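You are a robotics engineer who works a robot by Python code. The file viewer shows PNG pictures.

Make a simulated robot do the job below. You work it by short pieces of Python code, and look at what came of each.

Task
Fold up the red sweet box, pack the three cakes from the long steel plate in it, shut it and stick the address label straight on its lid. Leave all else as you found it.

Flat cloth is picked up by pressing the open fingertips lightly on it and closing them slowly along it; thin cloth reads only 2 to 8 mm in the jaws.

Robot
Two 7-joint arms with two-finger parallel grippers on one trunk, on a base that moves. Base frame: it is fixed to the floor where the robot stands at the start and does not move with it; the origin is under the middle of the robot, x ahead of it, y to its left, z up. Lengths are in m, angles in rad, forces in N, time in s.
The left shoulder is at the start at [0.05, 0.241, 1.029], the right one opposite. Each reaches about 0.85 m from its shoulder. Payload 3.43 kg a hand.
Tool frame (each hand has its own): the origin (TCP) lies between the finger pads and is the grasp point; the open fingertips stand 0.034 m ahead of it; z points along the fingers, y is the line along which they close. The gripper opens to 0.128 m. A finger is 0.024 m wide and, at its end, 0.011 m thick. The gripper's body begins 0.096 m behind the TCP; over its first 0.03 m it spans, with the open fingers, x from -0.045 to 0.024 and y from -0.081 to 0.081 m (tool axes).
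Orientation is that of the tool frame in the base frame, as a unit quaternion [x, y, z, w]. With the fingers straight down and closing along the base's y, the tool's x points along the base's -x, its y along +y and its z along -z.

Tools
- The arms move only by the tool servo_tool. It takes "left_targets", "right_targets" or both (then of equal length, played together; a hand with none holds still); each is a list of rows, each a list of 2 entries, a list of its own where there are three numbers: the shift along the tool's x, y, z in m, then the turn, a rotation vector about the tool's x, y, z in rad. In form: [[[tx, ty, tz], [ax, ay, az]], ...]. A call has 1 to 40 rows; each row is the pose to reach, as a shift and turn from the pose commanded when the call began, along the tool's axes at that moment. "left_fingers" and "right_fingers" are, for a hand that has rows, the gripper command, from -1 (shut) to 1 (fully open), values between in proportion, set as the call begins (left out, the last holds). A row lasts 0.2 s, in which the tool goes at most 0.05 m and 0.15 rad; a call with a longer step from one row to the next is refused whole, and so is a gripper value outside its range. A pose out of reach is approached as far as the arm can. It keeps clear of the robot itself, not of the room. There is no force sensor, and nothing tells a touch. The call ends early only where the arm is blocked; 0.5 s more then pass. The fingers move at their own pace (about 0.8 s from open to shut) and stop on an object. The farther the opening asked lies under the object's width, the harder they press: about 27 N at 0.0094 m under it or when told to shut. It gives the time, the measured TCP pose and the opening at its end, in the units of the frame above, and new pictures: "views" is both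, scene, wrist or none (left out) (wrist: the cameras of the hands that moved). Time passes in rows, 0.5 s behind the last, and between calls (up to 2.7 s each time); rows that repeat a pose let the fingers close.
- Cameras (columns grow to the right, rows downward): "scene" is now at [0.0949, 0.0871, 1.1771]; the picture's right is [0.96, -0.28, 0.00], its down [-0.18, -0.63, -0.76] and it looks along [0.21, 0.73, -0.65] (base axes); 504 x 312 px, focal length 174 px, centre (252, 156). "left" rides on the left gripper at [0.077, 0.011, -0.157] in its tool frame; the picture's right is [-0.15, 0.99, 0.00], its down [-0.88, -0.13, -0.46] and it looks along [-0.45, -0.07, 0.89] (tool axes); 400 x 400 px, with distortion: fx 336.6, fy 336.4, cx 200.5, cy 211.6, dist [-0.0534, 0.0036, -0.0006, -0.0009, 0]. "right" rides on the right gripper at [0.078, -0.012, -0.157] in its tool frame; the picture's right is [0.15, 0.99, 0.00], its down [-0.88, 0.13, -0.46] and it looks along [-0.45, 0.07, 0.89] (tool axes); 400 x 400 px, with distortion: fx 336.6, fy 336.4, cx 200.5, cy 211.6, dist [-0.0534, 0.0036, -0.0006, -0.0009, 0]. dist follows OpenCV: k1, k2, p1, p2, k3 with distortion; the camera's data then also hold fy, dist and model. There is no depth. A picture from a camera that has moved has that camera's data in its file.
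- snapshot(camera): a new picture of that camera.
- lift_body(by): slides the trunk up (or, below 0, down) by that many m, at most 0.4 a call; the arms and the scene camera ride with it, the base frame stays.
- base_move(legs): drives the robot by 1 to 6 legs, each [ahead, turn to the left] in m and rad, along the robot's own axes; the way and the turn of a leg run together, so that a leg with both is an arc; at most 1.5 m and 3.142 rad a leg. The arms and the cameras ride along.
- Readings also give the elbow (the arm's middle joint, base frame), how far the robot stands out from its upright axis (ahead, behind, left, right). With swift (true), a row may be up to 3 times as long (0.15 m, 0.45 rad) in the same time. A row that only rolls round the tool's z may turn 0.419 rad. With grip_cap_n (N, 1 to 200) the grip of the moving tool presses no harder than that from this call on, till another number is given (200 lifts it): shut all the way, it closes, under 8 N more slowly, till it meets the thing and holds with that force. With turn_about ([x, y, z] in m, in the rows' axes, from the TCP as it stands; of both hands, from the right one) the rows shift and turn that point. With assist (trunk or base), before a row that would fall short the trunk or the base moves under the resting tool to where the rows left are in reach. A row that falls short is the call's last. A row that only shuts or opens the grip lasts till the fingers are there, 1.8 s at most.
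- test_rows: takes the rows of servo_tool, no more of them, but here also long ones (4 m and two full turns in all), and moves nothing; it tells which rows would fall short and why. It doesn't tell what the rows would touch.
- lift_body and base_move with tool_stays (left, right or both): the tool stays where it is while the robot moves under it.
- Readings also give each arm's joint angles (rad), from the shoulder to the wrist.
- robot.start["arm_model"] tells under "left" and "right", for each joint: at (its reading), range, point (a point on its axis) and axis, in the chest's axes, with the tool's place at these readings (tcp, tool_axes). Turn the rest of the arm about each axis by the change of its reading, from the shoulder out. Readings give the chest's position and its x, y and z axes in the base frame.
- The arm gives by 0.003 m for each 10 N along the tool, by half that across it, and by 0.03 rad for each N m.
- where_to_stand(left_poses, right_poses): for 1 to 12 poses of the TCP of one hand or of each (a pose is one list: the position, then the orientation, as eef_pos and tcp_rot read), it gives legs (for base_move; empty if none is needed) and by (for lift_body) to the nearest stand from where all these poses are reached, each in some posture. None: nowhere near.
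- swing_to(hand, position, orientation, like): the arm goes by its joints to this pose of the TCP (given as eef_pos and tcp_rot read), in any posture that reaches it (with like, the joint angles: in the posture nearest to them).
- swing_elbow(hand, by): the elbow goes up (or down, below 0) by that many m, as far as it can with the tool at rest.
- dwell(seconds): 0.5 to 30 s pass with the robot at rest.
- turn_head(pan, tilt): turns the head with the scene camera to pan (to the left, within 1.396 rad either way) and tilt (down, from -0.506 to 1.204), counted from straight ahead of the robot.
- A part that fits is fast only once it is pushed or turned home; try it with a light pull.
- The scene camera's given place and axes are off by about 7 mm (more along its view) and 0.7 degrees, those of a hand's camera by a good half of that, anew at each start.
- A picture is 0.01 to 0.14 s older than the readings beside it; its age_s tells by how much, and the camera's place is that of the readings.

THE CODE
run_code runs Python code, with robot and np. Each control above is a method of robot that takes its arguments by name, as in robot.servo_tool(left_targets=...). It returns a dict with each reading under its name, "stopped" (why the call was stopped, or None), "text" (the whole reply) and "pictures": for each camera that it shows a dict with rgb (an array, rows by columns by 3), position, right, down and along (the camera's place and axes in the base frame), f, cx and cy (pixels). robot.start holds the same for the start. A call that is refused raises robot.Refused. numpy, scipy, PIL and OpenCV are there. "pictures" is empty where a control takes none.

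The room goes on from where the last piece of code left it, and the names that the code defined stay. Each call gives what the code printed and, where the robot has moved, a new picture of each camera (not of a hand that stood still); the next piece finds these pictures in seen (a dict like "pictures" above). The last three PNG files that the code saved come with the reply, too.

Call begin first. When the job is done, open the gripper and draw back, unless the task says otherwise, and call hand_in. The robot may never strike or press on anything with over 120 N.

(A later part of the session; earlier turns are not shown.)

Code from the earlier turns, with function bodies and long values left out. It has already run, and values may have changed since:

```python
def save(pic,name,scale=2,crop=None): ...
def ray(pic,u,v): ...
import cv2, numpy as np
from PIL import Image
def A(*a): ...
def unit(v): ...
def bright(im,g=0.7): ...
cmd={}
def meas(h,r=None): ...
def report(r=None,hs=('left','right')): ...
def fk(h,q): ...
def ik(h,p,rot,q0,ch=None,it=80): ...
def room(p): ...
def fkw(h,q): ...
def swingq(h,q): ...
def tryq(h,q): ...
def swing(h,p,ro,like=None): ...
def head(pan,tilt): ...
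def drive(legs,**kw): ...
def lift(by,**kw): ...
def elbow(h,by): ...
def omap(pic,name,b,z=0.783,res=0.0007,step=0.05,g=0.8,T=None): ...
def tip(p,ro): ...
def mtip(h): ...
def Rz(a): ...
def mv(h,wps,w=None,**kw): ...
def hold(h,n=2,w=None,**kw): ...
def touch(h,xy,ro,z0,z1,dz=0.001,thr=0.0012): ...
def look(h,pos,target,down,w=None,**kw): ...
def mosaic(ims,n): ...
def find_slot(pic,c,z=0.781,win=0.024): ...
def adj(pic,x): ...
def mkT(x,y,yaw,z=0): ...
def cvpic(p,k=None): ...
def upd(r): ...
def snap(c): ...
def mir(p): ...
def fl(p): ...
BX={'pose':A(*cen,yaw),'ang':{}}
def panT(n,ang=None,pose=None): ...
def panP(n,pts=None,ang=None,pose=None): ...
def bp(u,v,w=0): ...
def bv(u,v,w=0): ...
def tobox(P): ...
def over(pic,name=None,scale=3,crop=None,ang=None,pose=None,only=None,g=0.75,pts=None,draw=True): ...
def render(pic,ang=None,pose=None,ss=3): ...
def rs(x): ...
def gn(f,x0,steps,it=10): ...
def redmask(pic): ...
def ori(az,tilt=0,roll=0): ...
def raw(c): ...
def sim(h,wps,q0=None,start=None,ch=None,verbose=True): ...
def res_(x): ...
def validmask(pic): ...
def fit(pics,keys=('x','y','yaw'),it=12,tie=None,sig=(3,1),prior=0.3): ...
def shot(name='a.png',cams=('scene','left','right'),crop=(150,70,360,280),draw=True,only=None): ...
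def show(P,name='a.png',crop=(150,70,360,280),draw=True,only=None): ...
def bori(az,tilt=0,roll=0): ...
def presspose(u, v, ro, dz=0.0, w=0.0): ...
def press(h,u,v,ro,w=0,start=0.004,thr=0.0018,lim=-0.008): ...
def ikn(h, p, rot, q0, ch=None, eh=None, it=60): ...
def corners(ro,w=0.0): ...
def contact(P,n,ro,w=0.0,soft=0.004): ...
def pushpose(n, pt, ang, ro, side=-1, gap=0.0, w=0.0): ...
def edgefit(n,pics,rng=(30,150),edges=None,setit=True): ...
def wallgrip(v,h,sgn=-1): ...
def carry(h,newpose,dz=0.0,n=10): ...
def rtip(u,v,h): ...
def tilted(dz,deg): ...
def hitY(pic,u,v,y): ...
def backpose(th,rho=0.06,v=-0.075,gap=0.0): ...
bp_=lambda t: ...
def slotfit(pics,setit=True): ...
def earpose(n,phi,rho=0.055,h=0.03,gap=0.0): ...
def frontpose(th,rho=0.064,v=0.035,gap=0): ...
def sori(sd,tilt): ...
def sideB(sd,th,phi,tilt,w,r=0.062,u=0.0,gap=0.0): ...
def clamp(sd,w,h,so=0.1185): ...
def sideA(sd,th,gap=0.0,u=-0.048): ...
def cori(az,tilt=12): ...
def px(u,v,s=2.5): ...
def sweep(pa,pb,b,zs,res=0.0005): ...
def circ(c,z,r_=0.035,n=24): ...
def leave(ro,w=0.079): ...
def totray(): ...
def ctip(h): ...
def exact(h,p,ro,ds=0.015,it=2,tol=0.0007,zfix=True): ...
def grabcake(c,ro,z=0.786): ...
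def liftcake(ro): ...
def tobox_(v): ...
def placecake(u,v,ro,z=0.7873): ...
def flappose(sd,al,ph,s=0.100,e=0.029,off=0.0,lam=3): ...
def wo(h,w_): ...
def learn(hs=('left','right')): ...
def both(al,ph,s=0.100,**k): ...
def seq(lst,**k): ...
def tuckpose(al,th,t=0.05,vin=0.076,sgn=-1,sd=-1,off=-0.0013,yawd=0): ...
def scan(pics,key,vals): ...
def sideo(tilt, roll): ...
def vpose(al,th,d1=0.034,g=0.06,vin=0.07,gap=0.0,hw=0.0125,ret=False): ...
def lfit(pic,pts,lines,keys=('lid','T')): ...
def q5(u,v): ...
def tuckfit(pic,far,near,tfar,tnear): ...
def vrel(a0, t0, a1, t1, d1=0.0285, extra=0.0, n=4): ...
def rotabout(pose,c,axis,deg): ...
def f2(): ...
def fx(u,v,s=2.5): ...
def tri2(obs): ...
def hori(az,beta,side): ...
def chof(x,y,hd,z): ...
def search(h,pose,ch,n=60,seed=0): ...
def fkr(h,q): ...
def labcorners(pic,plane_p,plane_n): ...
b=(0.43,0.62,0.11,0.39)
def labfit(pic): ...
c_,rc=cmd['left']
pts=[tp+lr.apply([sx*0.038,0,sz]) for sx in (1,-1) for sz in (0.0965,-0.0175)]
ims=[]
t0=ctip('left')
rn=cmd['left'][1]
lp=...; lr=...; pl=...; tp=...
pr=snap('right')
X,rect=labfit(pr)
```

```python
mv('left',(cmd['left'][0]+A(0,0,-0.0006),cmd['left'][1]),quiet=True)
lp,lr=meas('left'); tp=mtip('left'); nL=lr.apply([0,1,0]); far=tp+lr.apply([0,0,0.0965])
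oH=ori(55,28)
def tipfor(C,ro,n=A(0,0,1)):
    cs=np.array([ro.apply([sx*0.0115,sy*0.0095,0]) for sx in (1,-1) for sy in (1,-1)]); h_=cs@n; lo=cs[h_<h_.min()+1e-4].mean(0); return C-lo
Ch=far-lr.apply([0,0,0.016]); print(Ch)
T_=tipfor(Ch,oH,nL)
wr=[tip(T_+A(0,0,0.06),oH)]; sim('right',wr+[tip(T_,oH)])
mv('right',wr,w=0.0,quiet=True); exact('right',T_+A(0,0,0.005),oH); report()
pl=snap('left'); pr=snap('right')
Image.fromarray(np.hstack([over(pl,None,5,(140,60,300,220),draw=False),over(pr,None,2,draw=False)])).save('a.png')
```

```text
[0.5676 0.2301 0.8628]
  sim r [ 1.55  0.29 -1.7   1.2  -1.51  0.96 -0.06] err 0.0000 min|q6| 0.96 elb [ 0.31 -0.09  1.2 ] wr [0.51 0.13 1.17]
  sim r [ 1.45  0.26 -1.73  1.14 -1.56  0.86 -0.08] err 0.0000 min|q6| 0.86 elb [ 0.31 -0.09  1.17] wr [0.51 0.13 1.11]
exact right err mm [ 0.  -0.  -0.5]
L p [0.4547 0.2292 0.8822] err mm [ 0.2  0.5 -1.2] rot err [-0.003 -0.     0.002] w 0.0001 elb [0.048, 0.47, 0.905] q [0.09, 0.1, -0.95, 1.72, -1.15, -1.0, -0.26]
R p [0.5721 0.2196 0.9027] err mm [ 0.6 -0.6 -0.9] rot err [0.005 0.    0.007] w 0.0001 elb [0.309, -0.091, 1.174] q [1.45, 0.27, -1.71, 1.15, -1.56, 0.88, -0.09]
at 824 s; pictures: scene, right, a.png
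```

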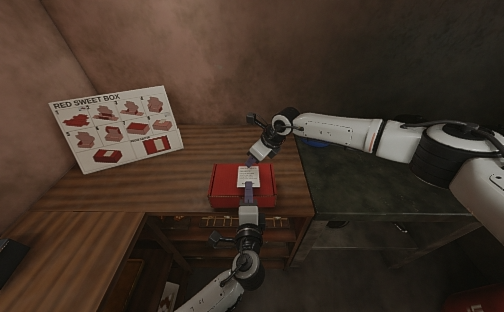

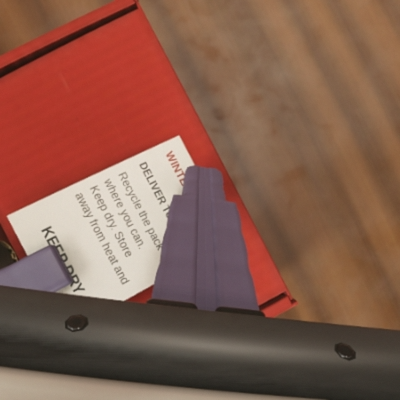

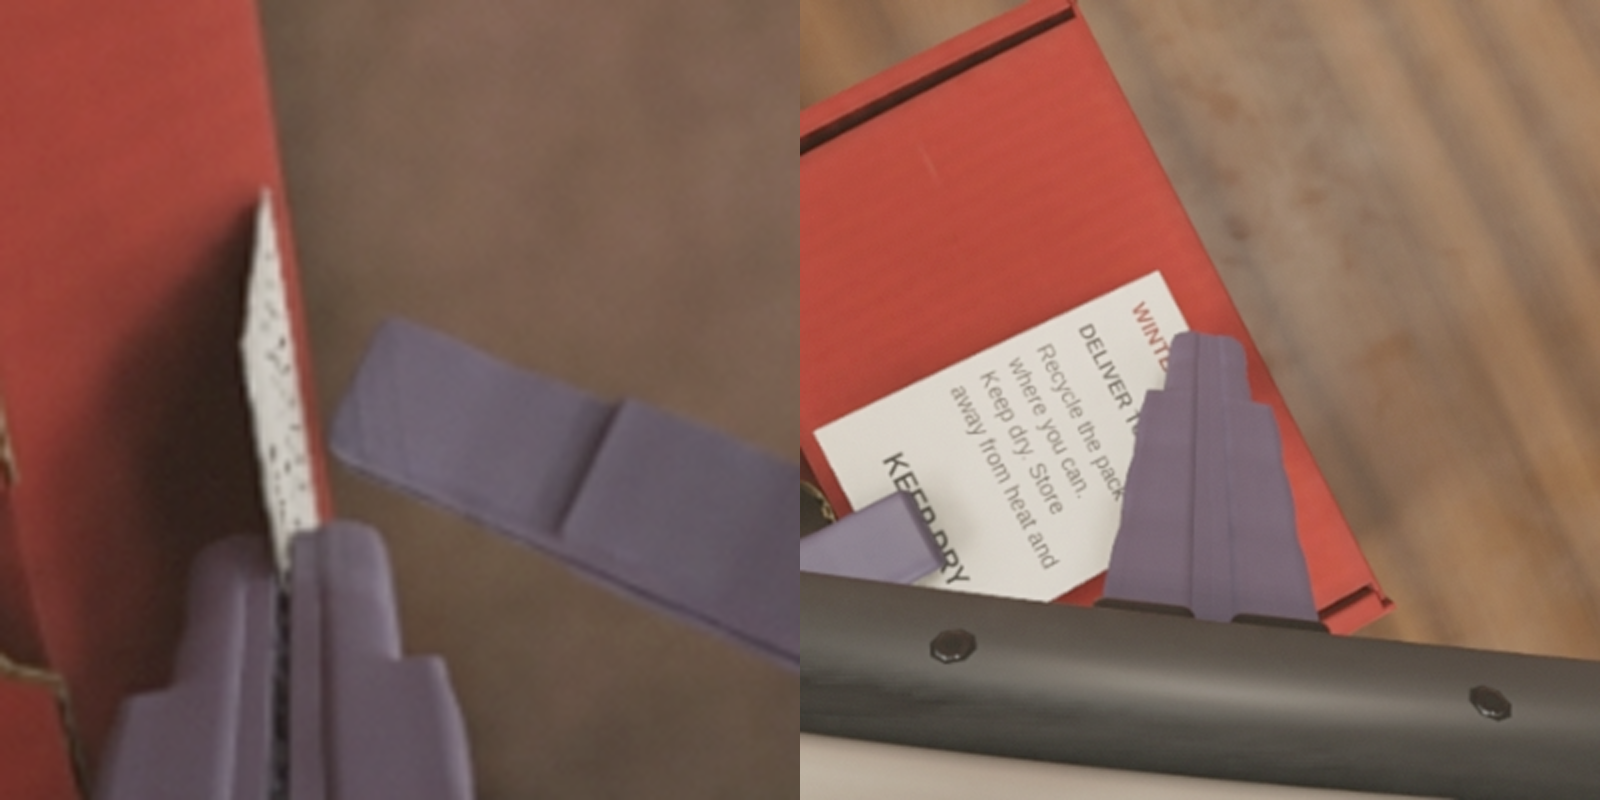

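```python
t0=ctip('right'); ims=[]
mv('right',tip(t0+A(-0.005,0,-0.0025),oH),quiet=True)
mv('right',tip(t0+A(-0.005,0,-0.0055),oH),ds=0.0015); ims.append(over(snap('left'),None,7,(160,80,260,190),draw=False))
hold('left',1,w=0.005,grip_cap_n=200); ims.append(over(snap('left'),None,7,(160,80,260,190),draw=False)); report()
Image.fromarray(np.hstack(ims)).save('a.png'); save(snap('right'),'b.png',2)
```

```text
R p [0.5664 0.2199 0.899 ] err mm [-0.2 -0.4  0.9] rot err [0.005 0.    0.007] w 0.0001 elb [0.307, -0.092, 1.17] q [1.45, 0.28, -1.72, 1.17, -1.57, 0.87, -0.07]
L p [0.4546 0.2293 0.8821] err mm [ 0.1  0.6 -1.3] rot err [-0.003 -0.     0.002] w 0.0044 elb [0.048, 0.47, 0.905] q [0.09, 0.1, -0.94, 1.72, -1.15, -1.0, -0.26]
L p [0.4546 0.2293 0.8821] err mm [ 0.1  0.6 -1.3] rot err [-0.003 -0.     0.002] w 0.0044 elb [0.048, 0.47, 0.905] q [0.09, 0.1, -0.94, 1.72, -1.15, -1.0, -0.26]
R p [0.5665 0.2199 0.8986] err mm [-0.1 -0.4  0.5] rot err [0.002 0.002 0.007] w 0.0001 elb [0.307, -0.092, 1.17] q [1.45, 0.28, -1.72, 1.17, -1.57, 0.87, -0.07]
at 826 s; pictures: scene, right, left, a.png, b.png
```

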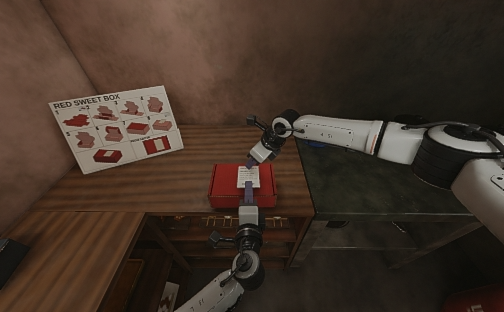

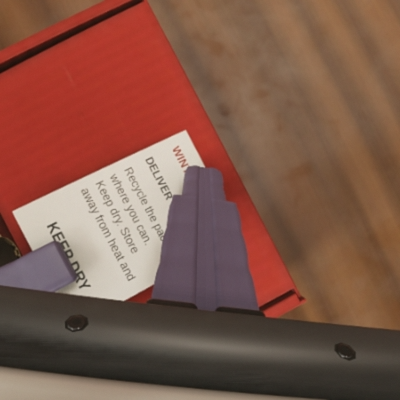

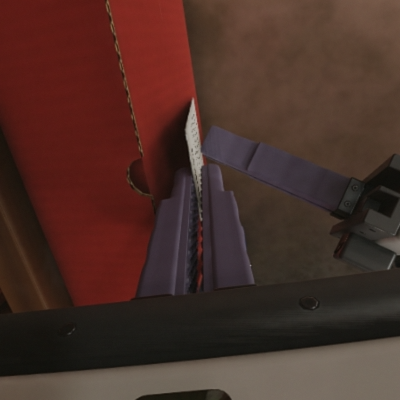

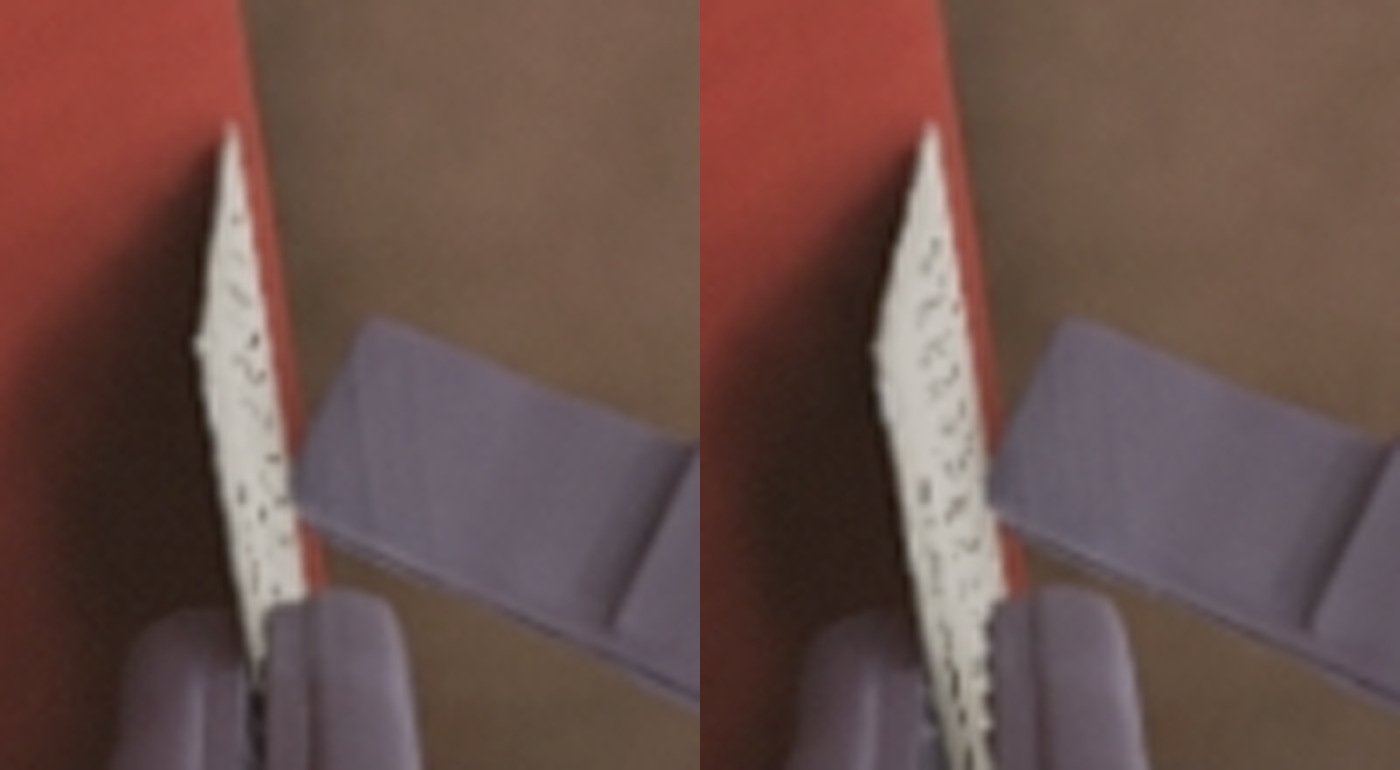

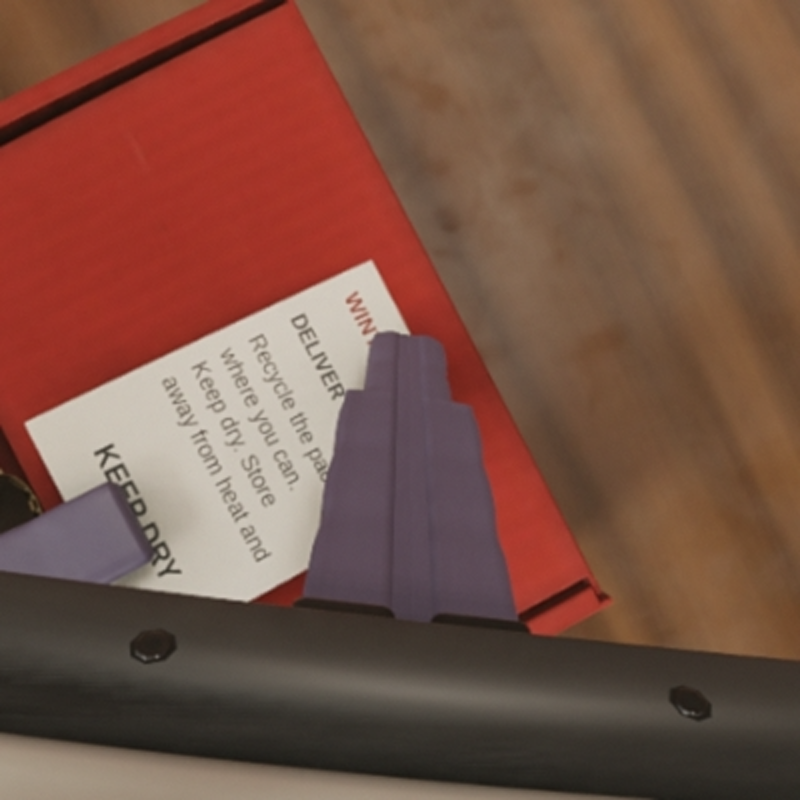

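```python
ims=[]
mv('right',(cmd['right'][0]+A(0,0,-0.0017),cmd['right'][1])); ims.append(over(snap('left'),None,7,(160,80,260,190),draw=False)); pa=snap('right')
c_,rc=cmd['left']
mv('left',(c_-rc.apply([0,0,0.008]),rc),ds=0.003); ims.append(over(snap('left'),None,7,(160,80,260,190),draw=False)); pb=snap('right')
Image.fromarray(np.hstack(ims)).save('a.png'); save(np.hstack([pa['rgb'],pb['rgb']]),'b.png',2)
```

```text
R p [0.5665 0.2199 0.8985] err mm [-0.1 -0.4  2.1] rot err [0.005 0.    0.007] w 0.0001 elb [0.307, -0.092, 1.17] q [1.44, 0.28, -1.72, 1.17, -1.57, 0.87, -0.07]
L p [0.4459 0.2281 0.8839] err mm [-0.7 -0.6 -0.9] rot err [-0.003 -0.     0.002] w 0.0044 elb [0.044, 0.474, 0.905] q [0.09, 0.12, -0.97, 1.74, -1.15, -1.03, -0.25]
at 827 s; pictures: scene, left, a.png, b.png
```

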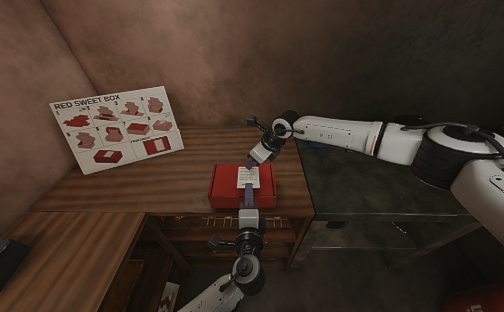

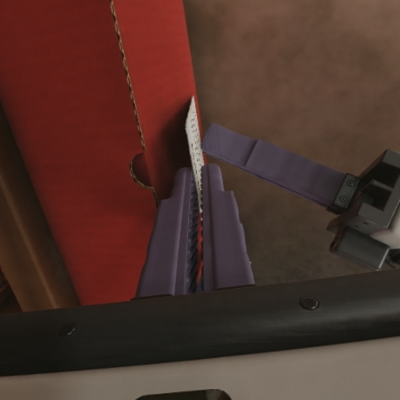

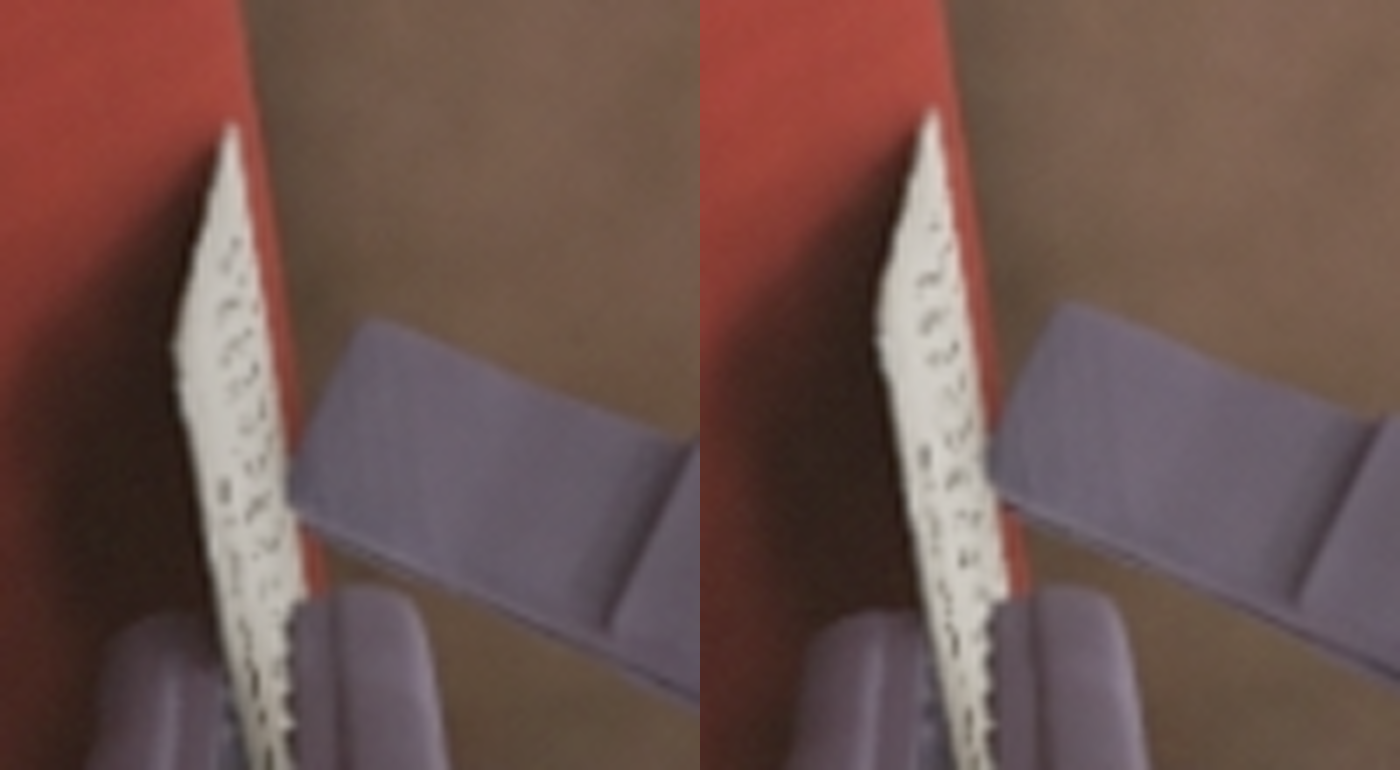

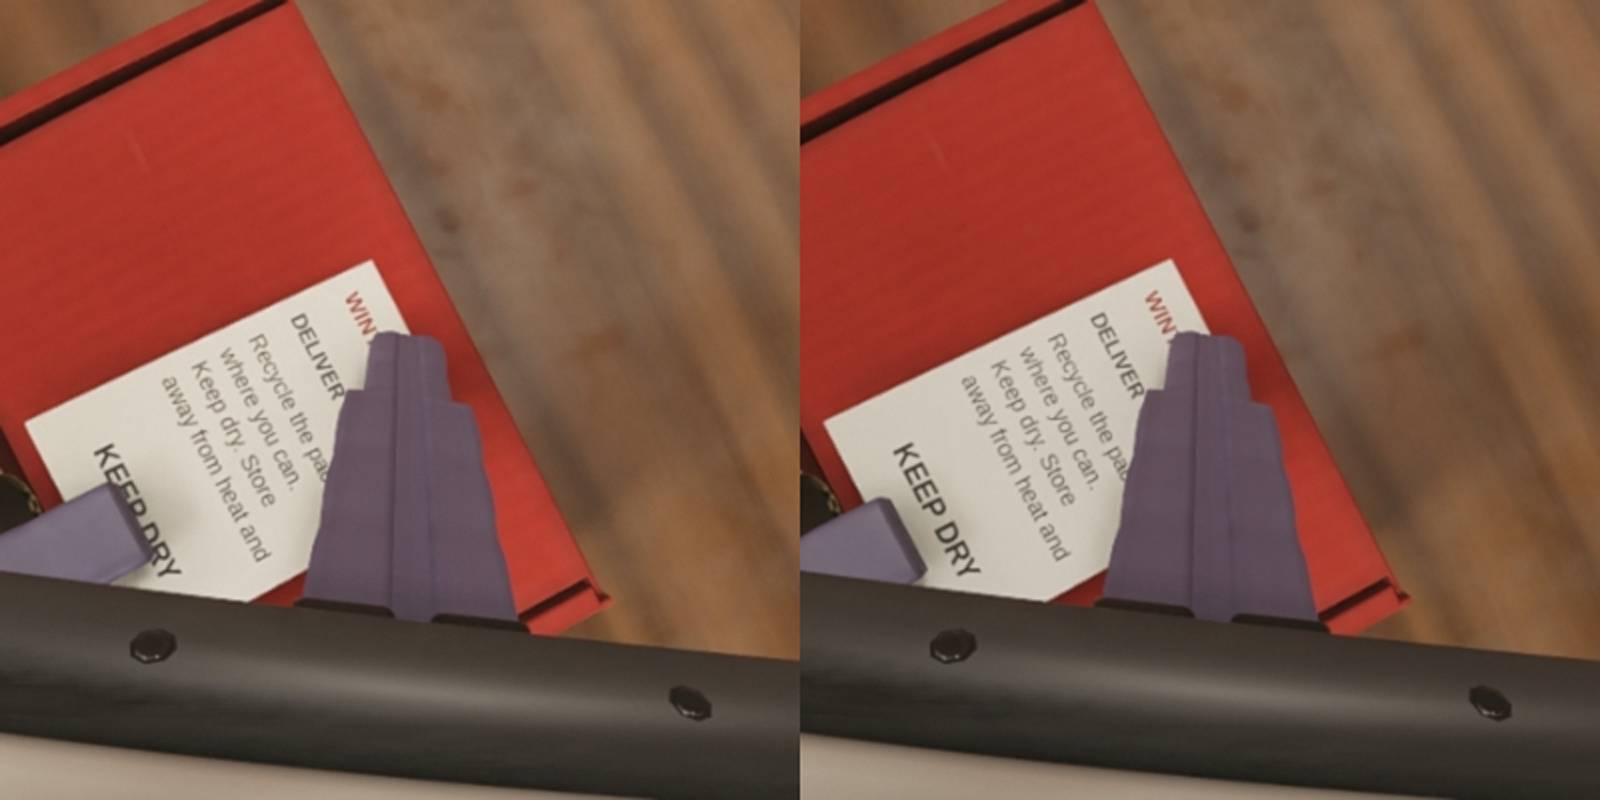

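```python
c_,rc=cmd['left']
mv('left',[(c_-rc.apply([0,0,0.008])+A(0,0,-0.001),rc),(c_-rc.apply([0,0,0.018])+A(0,0,-0.001),rc)],ds=0.003); pa=snap('right')
mv('left',[(c_-rc.apply([0,0,0.04]),rc)],ds=0.01); report()
pl=snap('left'); pb=snap('right')
over(pl,'a.png',6,(110,50,290,210),draw=False); save(np.hstack([pa['rgb'],pb['rgb']]),'b.png',2)
```

```text
L p [0.4292 0.2281 0.8859] err mm [ 0.4 -0.5 -0.9] rot err [-0.002 -0.002  0.002] w 0.0043 elb [0.053, 0.487, 0.91] q [0.12, 0.16, -1.06, 1.78, -1.14, -1.12, -0.22]
L p [0.4059 0.2284 0.8918] err mm [-1.3  0.   0.2] rot err [-0.002 -0.002  0.002] w 0.0043 elb [0.051, 0.5, 0.911] q [0.12, 0.2, -1.14, 1.84, -1.14, -1.2, -0.22]
L p [0.4059 0.2284 0.8918] err mm [-1.3  0.   0.2] rot err [-0.002 -0.002  0.002] w 0.0043 elb [0.051, 0.5, 0.911] q [0.12, 0.2, -1.14, 1.84, -1.14, -1.2, -0.22]
R p [0.5681 0.2201 0.8964] err mm [ 1.5 -0.2 -0. ] rot err [0.002 0.002 0.007] w 0.0001 elb [0.307, -0.09, 1.173] q [1.44, 0.28, -1.72, 1.17, -1.58, 0.86, -0.07]
at 829 s; pictures: scene, left, a.png, b.png
```

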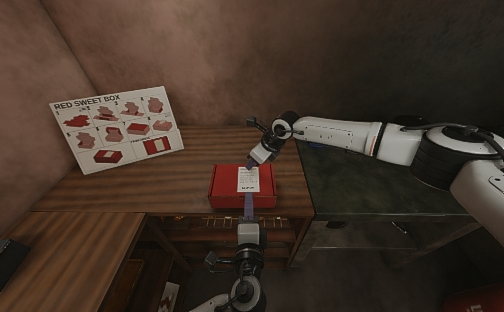

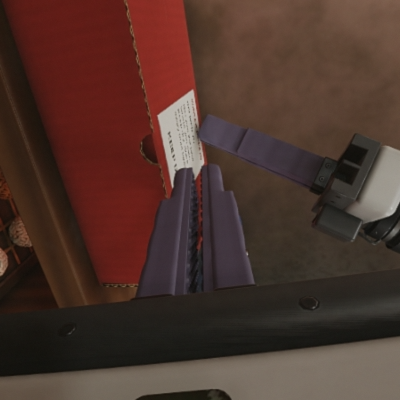

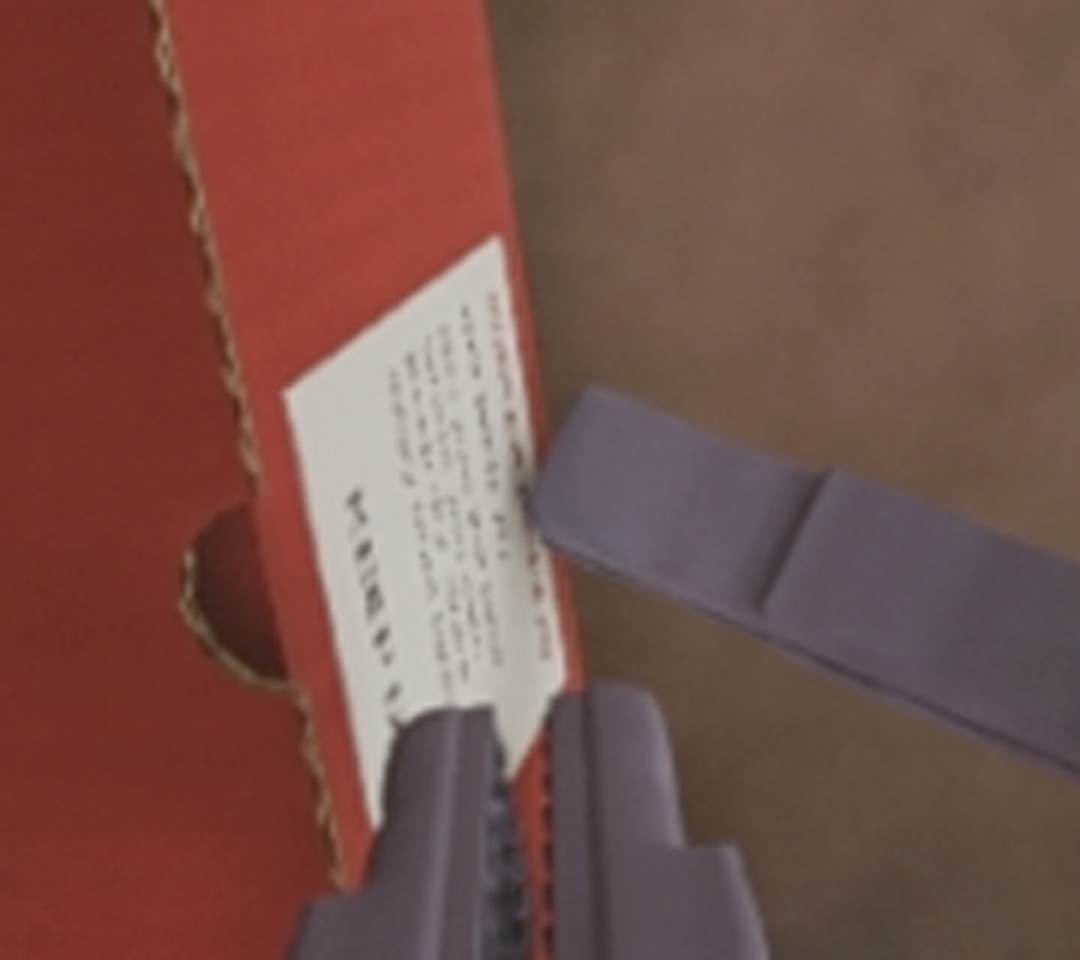

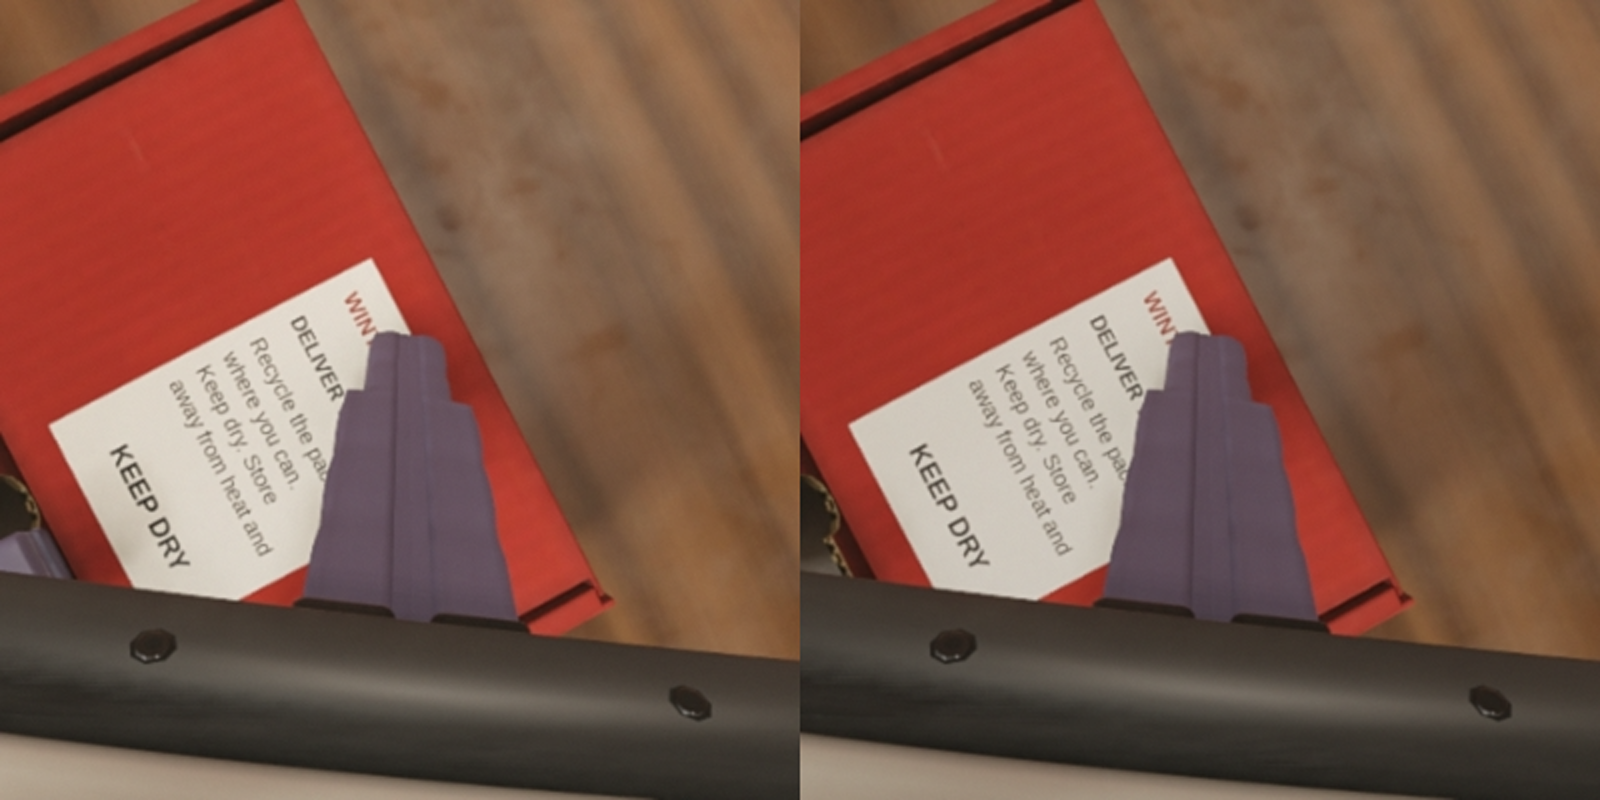

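```python
c_,rc=cmd['right']
mv('right',[(c_+A(0,0,0.03),rc)],ds=0.01,quiet=True); mv('right',tip((0.53,0.215,0.985),ori(90,30)),w=0.128,quiet=True)
def topcheck(name='a.png'):
    pr=hold('right',1,views='wrist',quiet=True)['pictures']['right']
    X,rect=labcorners(pr,A(0.528,0.23,0.8603),unit(A(-0.025,0,1))); print('label',np.round(rect,4))
    omap(pr,name,b,z=0.861,res=0.00025,step=0.02,g=0.9); return pr
ptop=topcheck()
```

```text
label [  0.528    0.2304 111.5727  73.9239   0.4222]
at 833 s; pictures: scene, right, a.png
```

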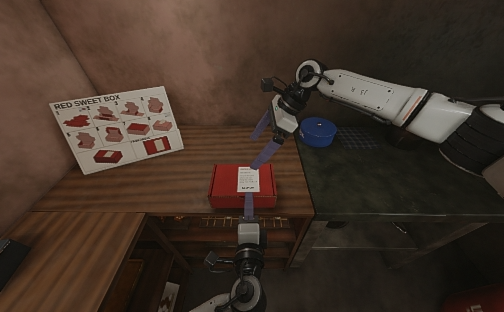

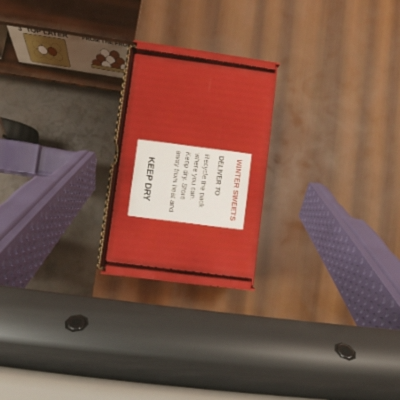

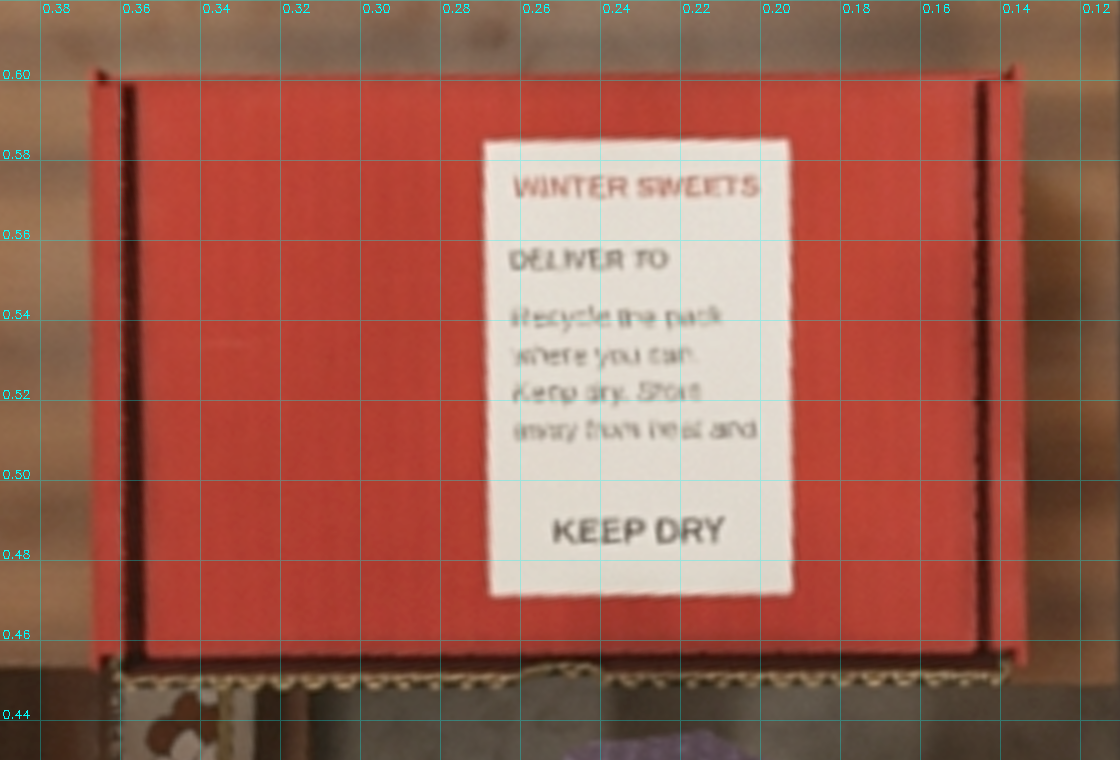

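```python
mv('left',tip((0.41,0.31,0.90),hori(-5,10,1)),quiet=True)
oH=ori(55,15)
def lidz(x): return 0.8615+(x-0.584)*0.025
def presspt(x,y,give=0.0028,maxd=0.008,n=4):
    T_=tipfor(A(x,y,lidz(x)),oH)
    mv('right',tip(T_+A(0,0,0.008),oH),ds=0.025,quiet=True); off=mtip('right')[2]-ctip('right')[2]
    d=0.002; log=[]
    while True:
        mv('right',tip(T_+A(0,0,-d-off),oH),ds=0.004,quiet=True); e=mtip('right')[2]-ctip('right')[2]-off; log.append((round(d*1000,1),round(e*1000,1)))
        if e>=give or d>=maxd: break
        d+=0.001 if e>0.0015 else 0.0015
    hold('right',n,quiet=True); print((x,y),log,'surface z',round(mtip('right')[2]-(T_[2]-lidz(x)),4)); p=snap('left')
    mv('right',tip(T_+A(0,0,0.010),oH),ds=0.006,quiet=True); return p
mv('right',tip((0.53,0.225,0.93),oH),w=0.0,quiet=True)
pa=presspt(0.528,0.2305); pb=snap('left')
save(bright(np.hstack([pa['rgb'],pb['rgb']])),'a.png',2)
```

```text
(0.528, 0.2305) [(2.0, np.float64(0.6)), (3.5, np.float64(1.6)), (4.5, np.float64(3.7))] surface z 0.8592
at 840 s; pictures: scene, right, left, a.png
```

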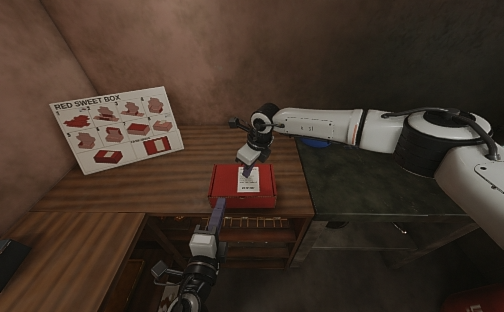

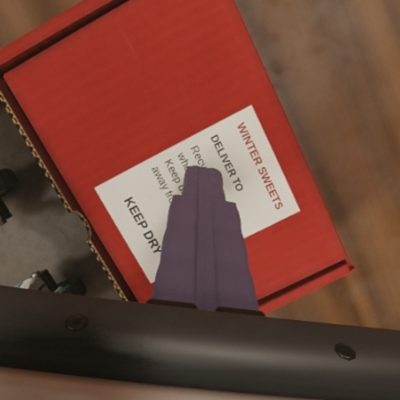

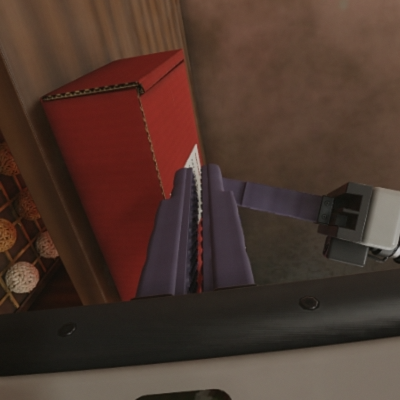

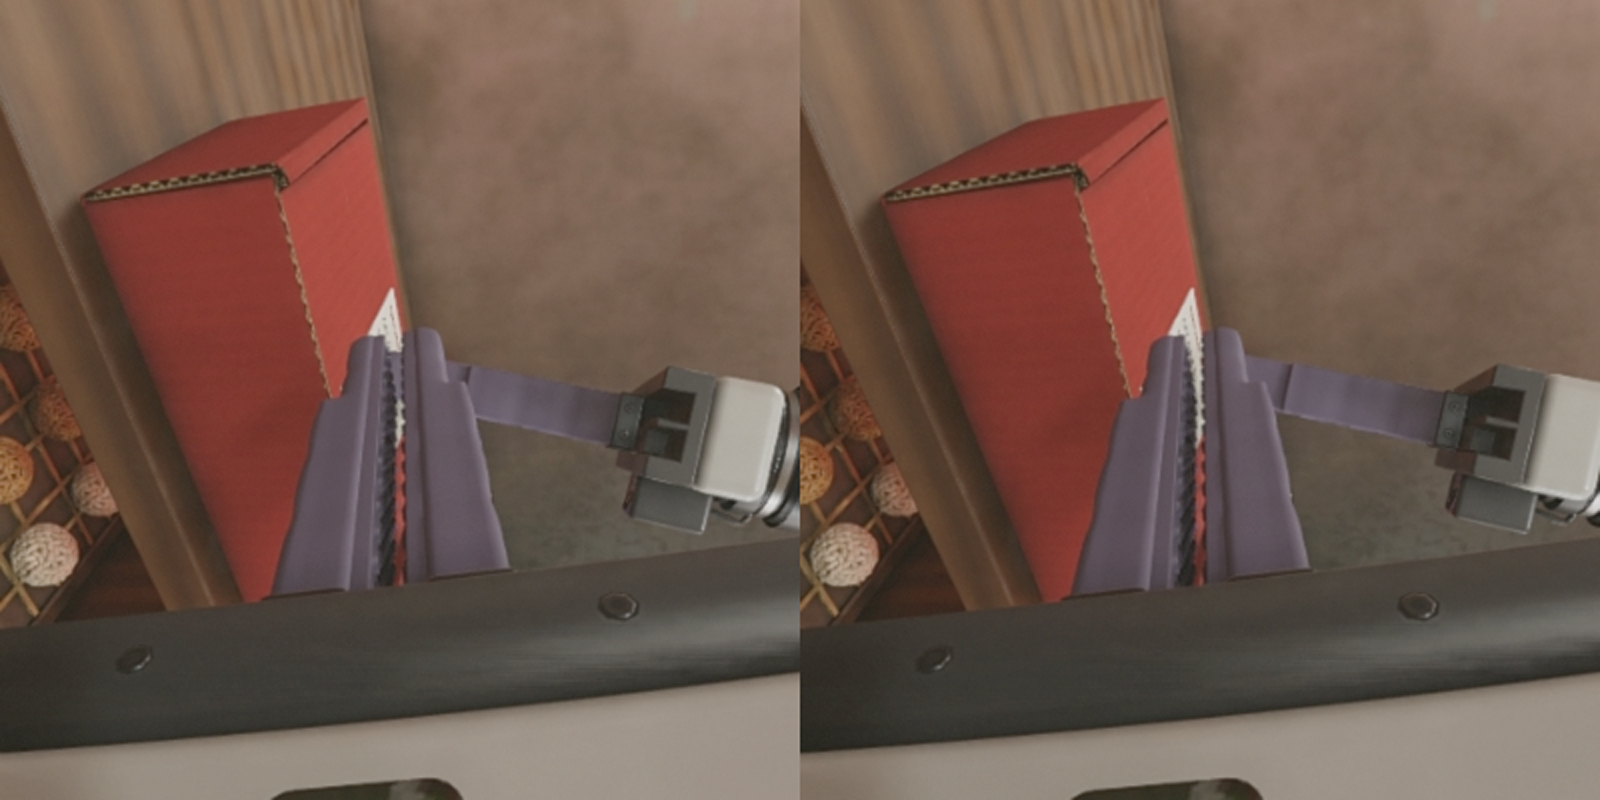

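```python
for x,y in ((0.568,0.2308),(0.568,0.254),(0.528,0.254),(0.488,0.2535),(0.488,0.230),(0.488,0.207),(0.528,0.207),(0.568,0.2075)):
    presspt(x,y,give=0.0022,maxd=0.0065,n=3)
mv('right',tip((0.53,0.215,0.985),ori(90,30)),w=0.128,quiet=True); ptop=topcheck()
```

```text
(0.568, 0.2308) [(2.0, np.float64(-0.0)), (3.5, np.float64(1.4)), (5.0, np.float64(2.7))] surface z 0.8588
(0.568, 0.254) [(2.0, np.float64(0.9)), (3.5, np.float64(2.2))] surface z 0.8598
(0.528, 0.254) [(2.0, np.float64(0.9)), (3.5, np.float64(2.3))] surface z 0.8588
(0.488, 0.2535) [(2.0, np.float64(0.8)), (3.5, np.float64(2.2))] surface z 0.8577
(0.488, 0.23) [(2.0, np.float64(0.6)), (3.5, np.float64(2.0)), (4.5, np.float64(2.8))] surface z 0.8574
(0.488, 0.207) [(2.0, np.float64(1.4)), (3.5, np.float64(2.8))] surface z 0.8583
(0.528, 0.207) [(2.0, np.float64(2.1)), (3.0, np.float64(2.7))] surface z 0.8597
(0.568, 0.2075) [(2.0, np.float64(1.5)), (3.5, np.float64(2.9))] surface z 0.8605
label [  0.5281   0.2305 111.5594  74.0084   0.4423]
at 873 s; pictures: scene, right, a.png
```

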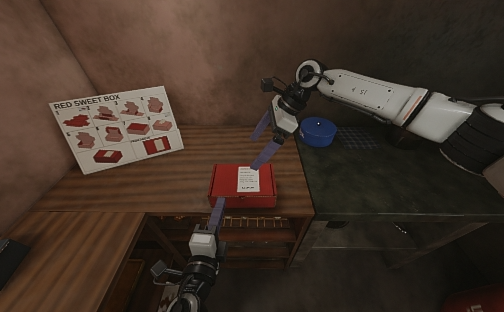

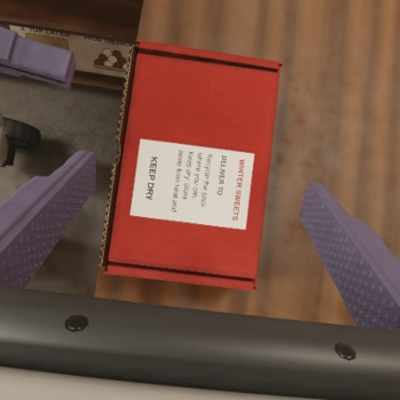

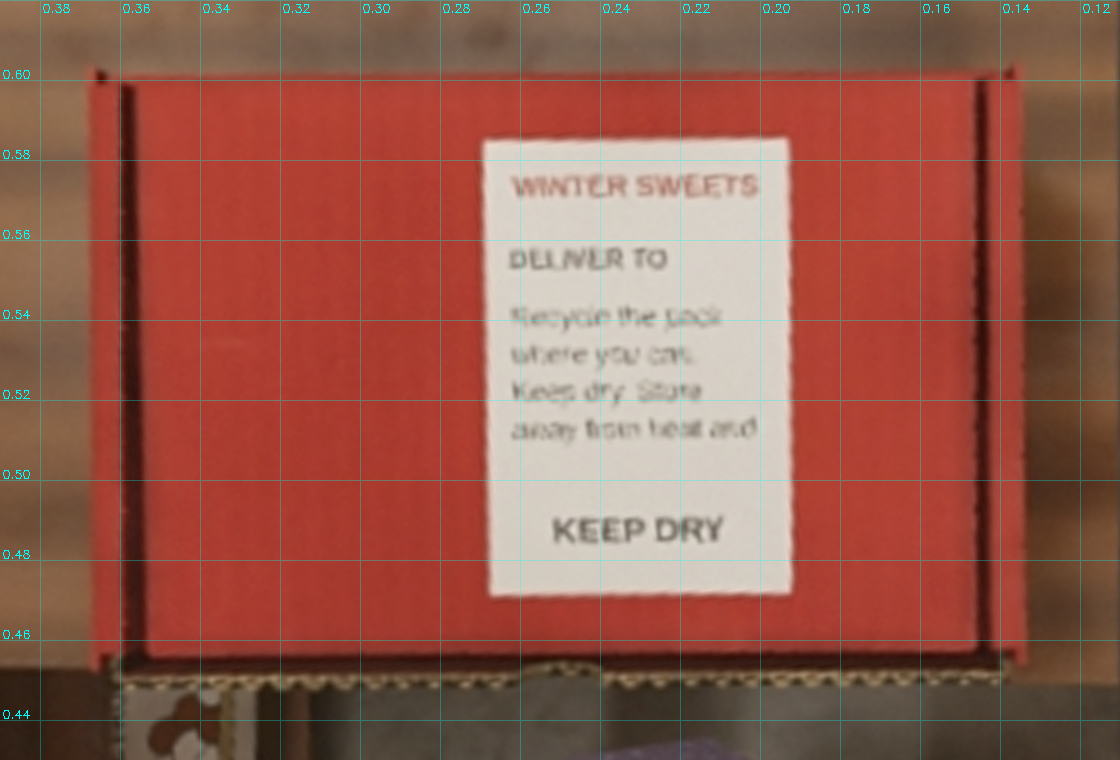

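```python
mv('right',tip((0.54,0.228,0.92),oH),w=0.0,quiet=True)
T_=tipfor(A(0.535,0.2305,0.8594),oH)
mv('right',tip(T_+A(0,0,0.008),oH),ds=0.02,quiet=True); off=mtip('right')[2]-ctip('right')[2]
mv('right',tip(T_+A(0,0,-0.002-off),oH),ds=0.004); pa=snap('right'); m0=mtip('right')
mv('right',tip(T_+A(-0.005,0,-0.002-off),oH),ds=0.0013); pb=snap('right'); print('finger moved',((mtip('right')-m0)*1000).round(1))
mv('right',tip(T_+A(-0.005,0,0.02),oH),ds=0.006,quiet=True)
save(np.hstack([pa['rgb'],pb['rgb']]),'b.png',2)
mv('right',tip((0.53,0.215,0.985),ori(90,30)),w=0.128,quiet=True); ptop=topcheck()
```

```text
R p [0.5358 0.2316 0.8946] err mm [-0.5 -0.8 -0.2] rot err [ 0.007 -0.004  0.005] w 0.0001 elb [0.318, -0.048, 1.192] q [1.52, 0.13, -1.8, 1.09, -1.51, 1.07, -0.0]
R p [0.5316 0.2326 0.8952] err mm [0.3 0.2 0.4] rot err [ 0.004 -0.005  0.005] w 0.0001 elb [0.316, -0.049, 1.191] q [1.52, 0.14, -1.81, 1.12, -1.52, 1.06, 0.02]
finger moved [-4.1  0.9  0.6]
label [  0.5273   0.2324 111.552   74.0679   0.3545]
at 880 s; pictures: scene, b.png, a.png
```

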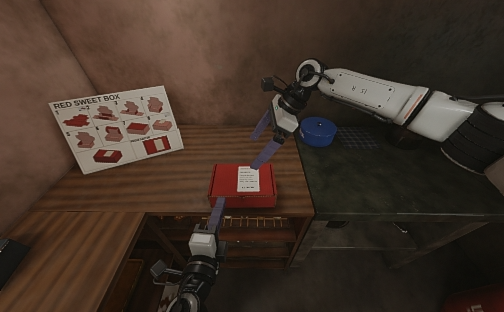

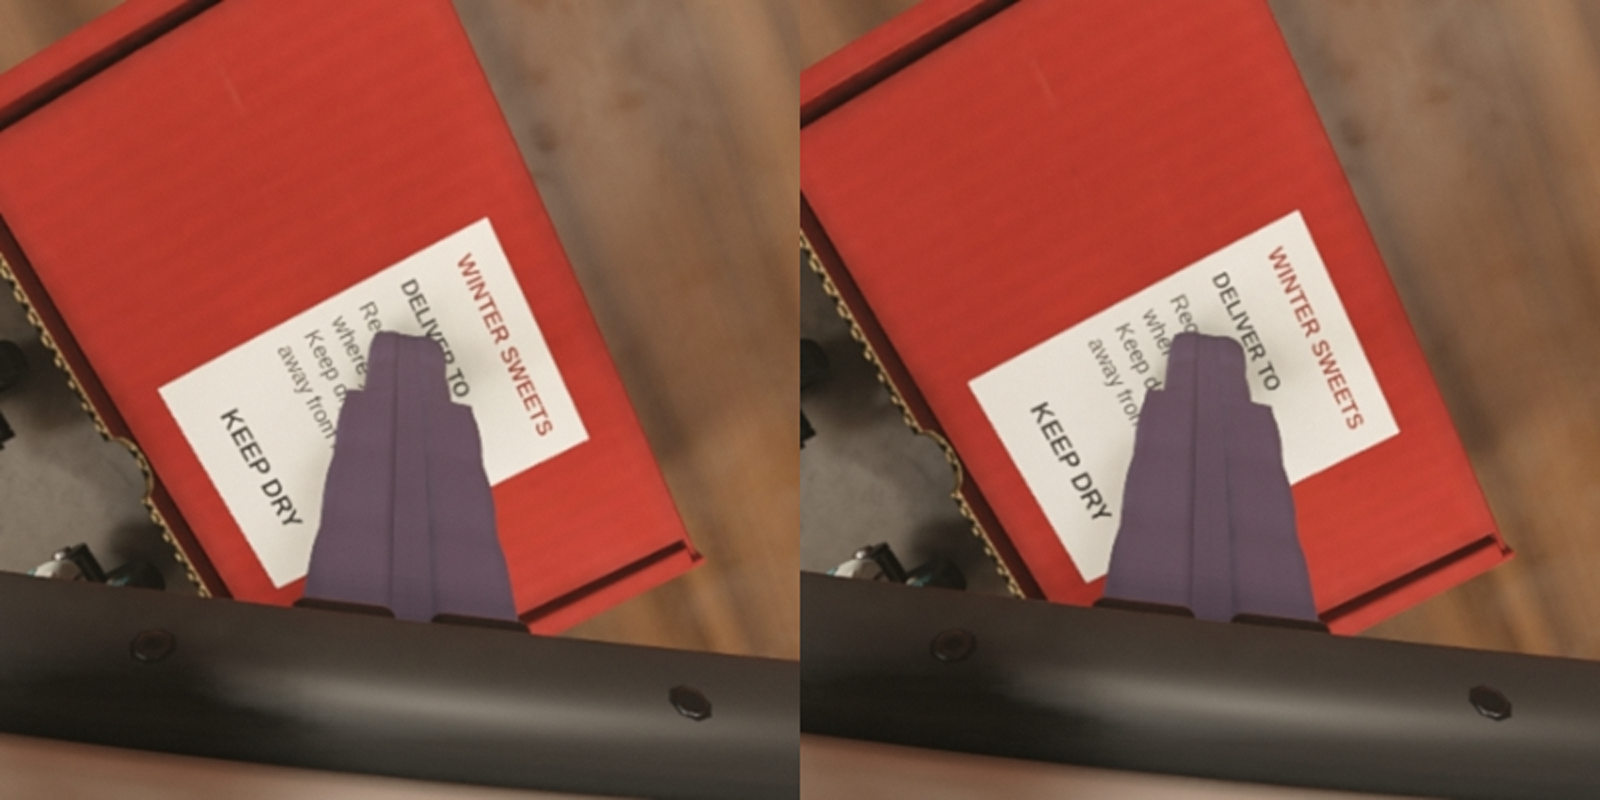

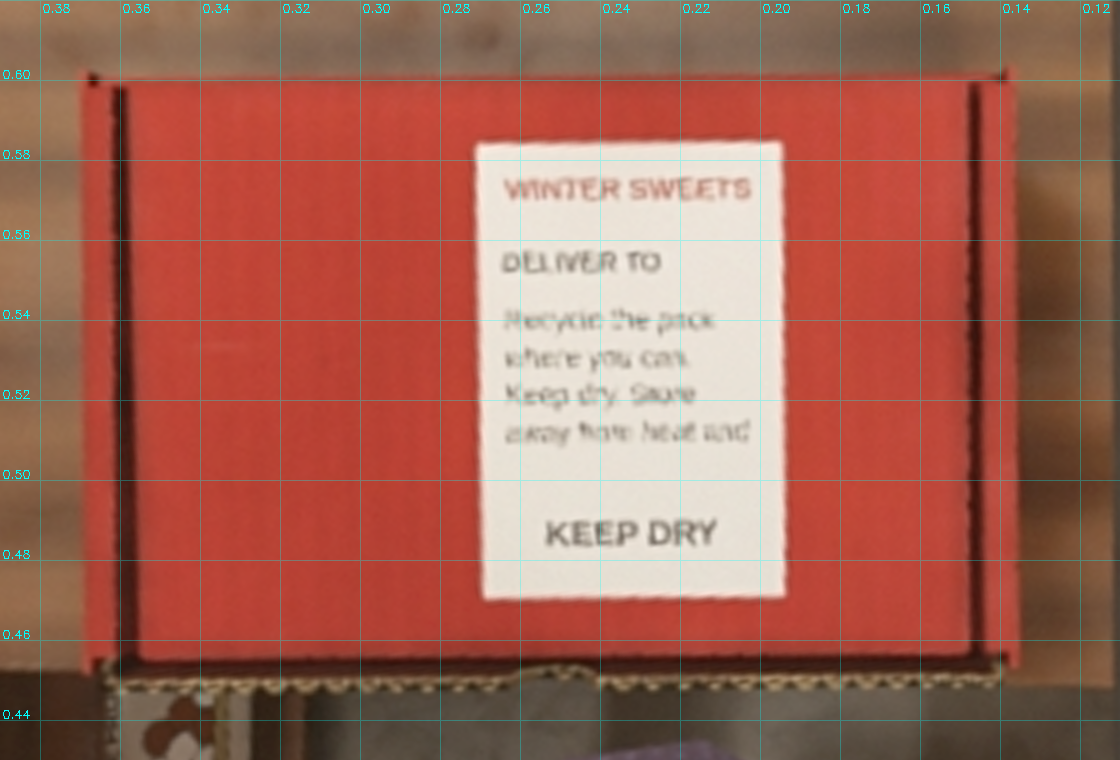

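```python
mv('right',tip((0.54,0.228,0.92),oH),w=0.0,quiet=True)
mv('right',tip(T_+A(0,0,0.008),oH),ds=0.02,quiet=True); off=mtip('right')[2]-ctip('right')[2]; print('off',off)
for d in (0.002,0.0035,0.0045):
    mv('right',tip(T_+A(0,0,-d),oH),ds=0.004,quiet=True); e=mtip('right')[2]-ctip('right')[2]; print(d,round(e*1000,1),mtip('right').round(4))
    if e>0.002: break
pa=snap('right'); m0=mtip('right')
mv('right',tip(T_+A(-0.006,0,-d),oH),ds=0.0015); pb=snap('right'); print('finger moved',((mtip('right')-m0)*1000).round(1))
mv('right',tip(T_+A(-0.005,0,0.02),oH),ds=0.006,quiet=True)
save(np.hstack([pa['rgb'],pb['rgb']]),'b.png',2)
mv('right',tip((0.53,0.215,0.985),ori(90,30)),w=0.128,quiet=True); ptop=topcheck()
```

```text
off -0.0009939994590897339
0.002 2.9 [0.5425 0.2394 0.8633]
R p [0.5325 0.2326 0.8948] err mm [2.2 0.2 1.6] rot err [ 0.006 -0.007  0.008] w 0.0 elb [0.317, -0.05, 1.192] q [1.52, 0.14, -1.81, 1.12, -1.52, 1.05, 0.02]
finger moved [-4.8  0.6 -1.3]
label [  0.5267   0.2293 111.8478  74.1303   0.2631]
at 888 s; pictures: scene, b.png, a.png
```

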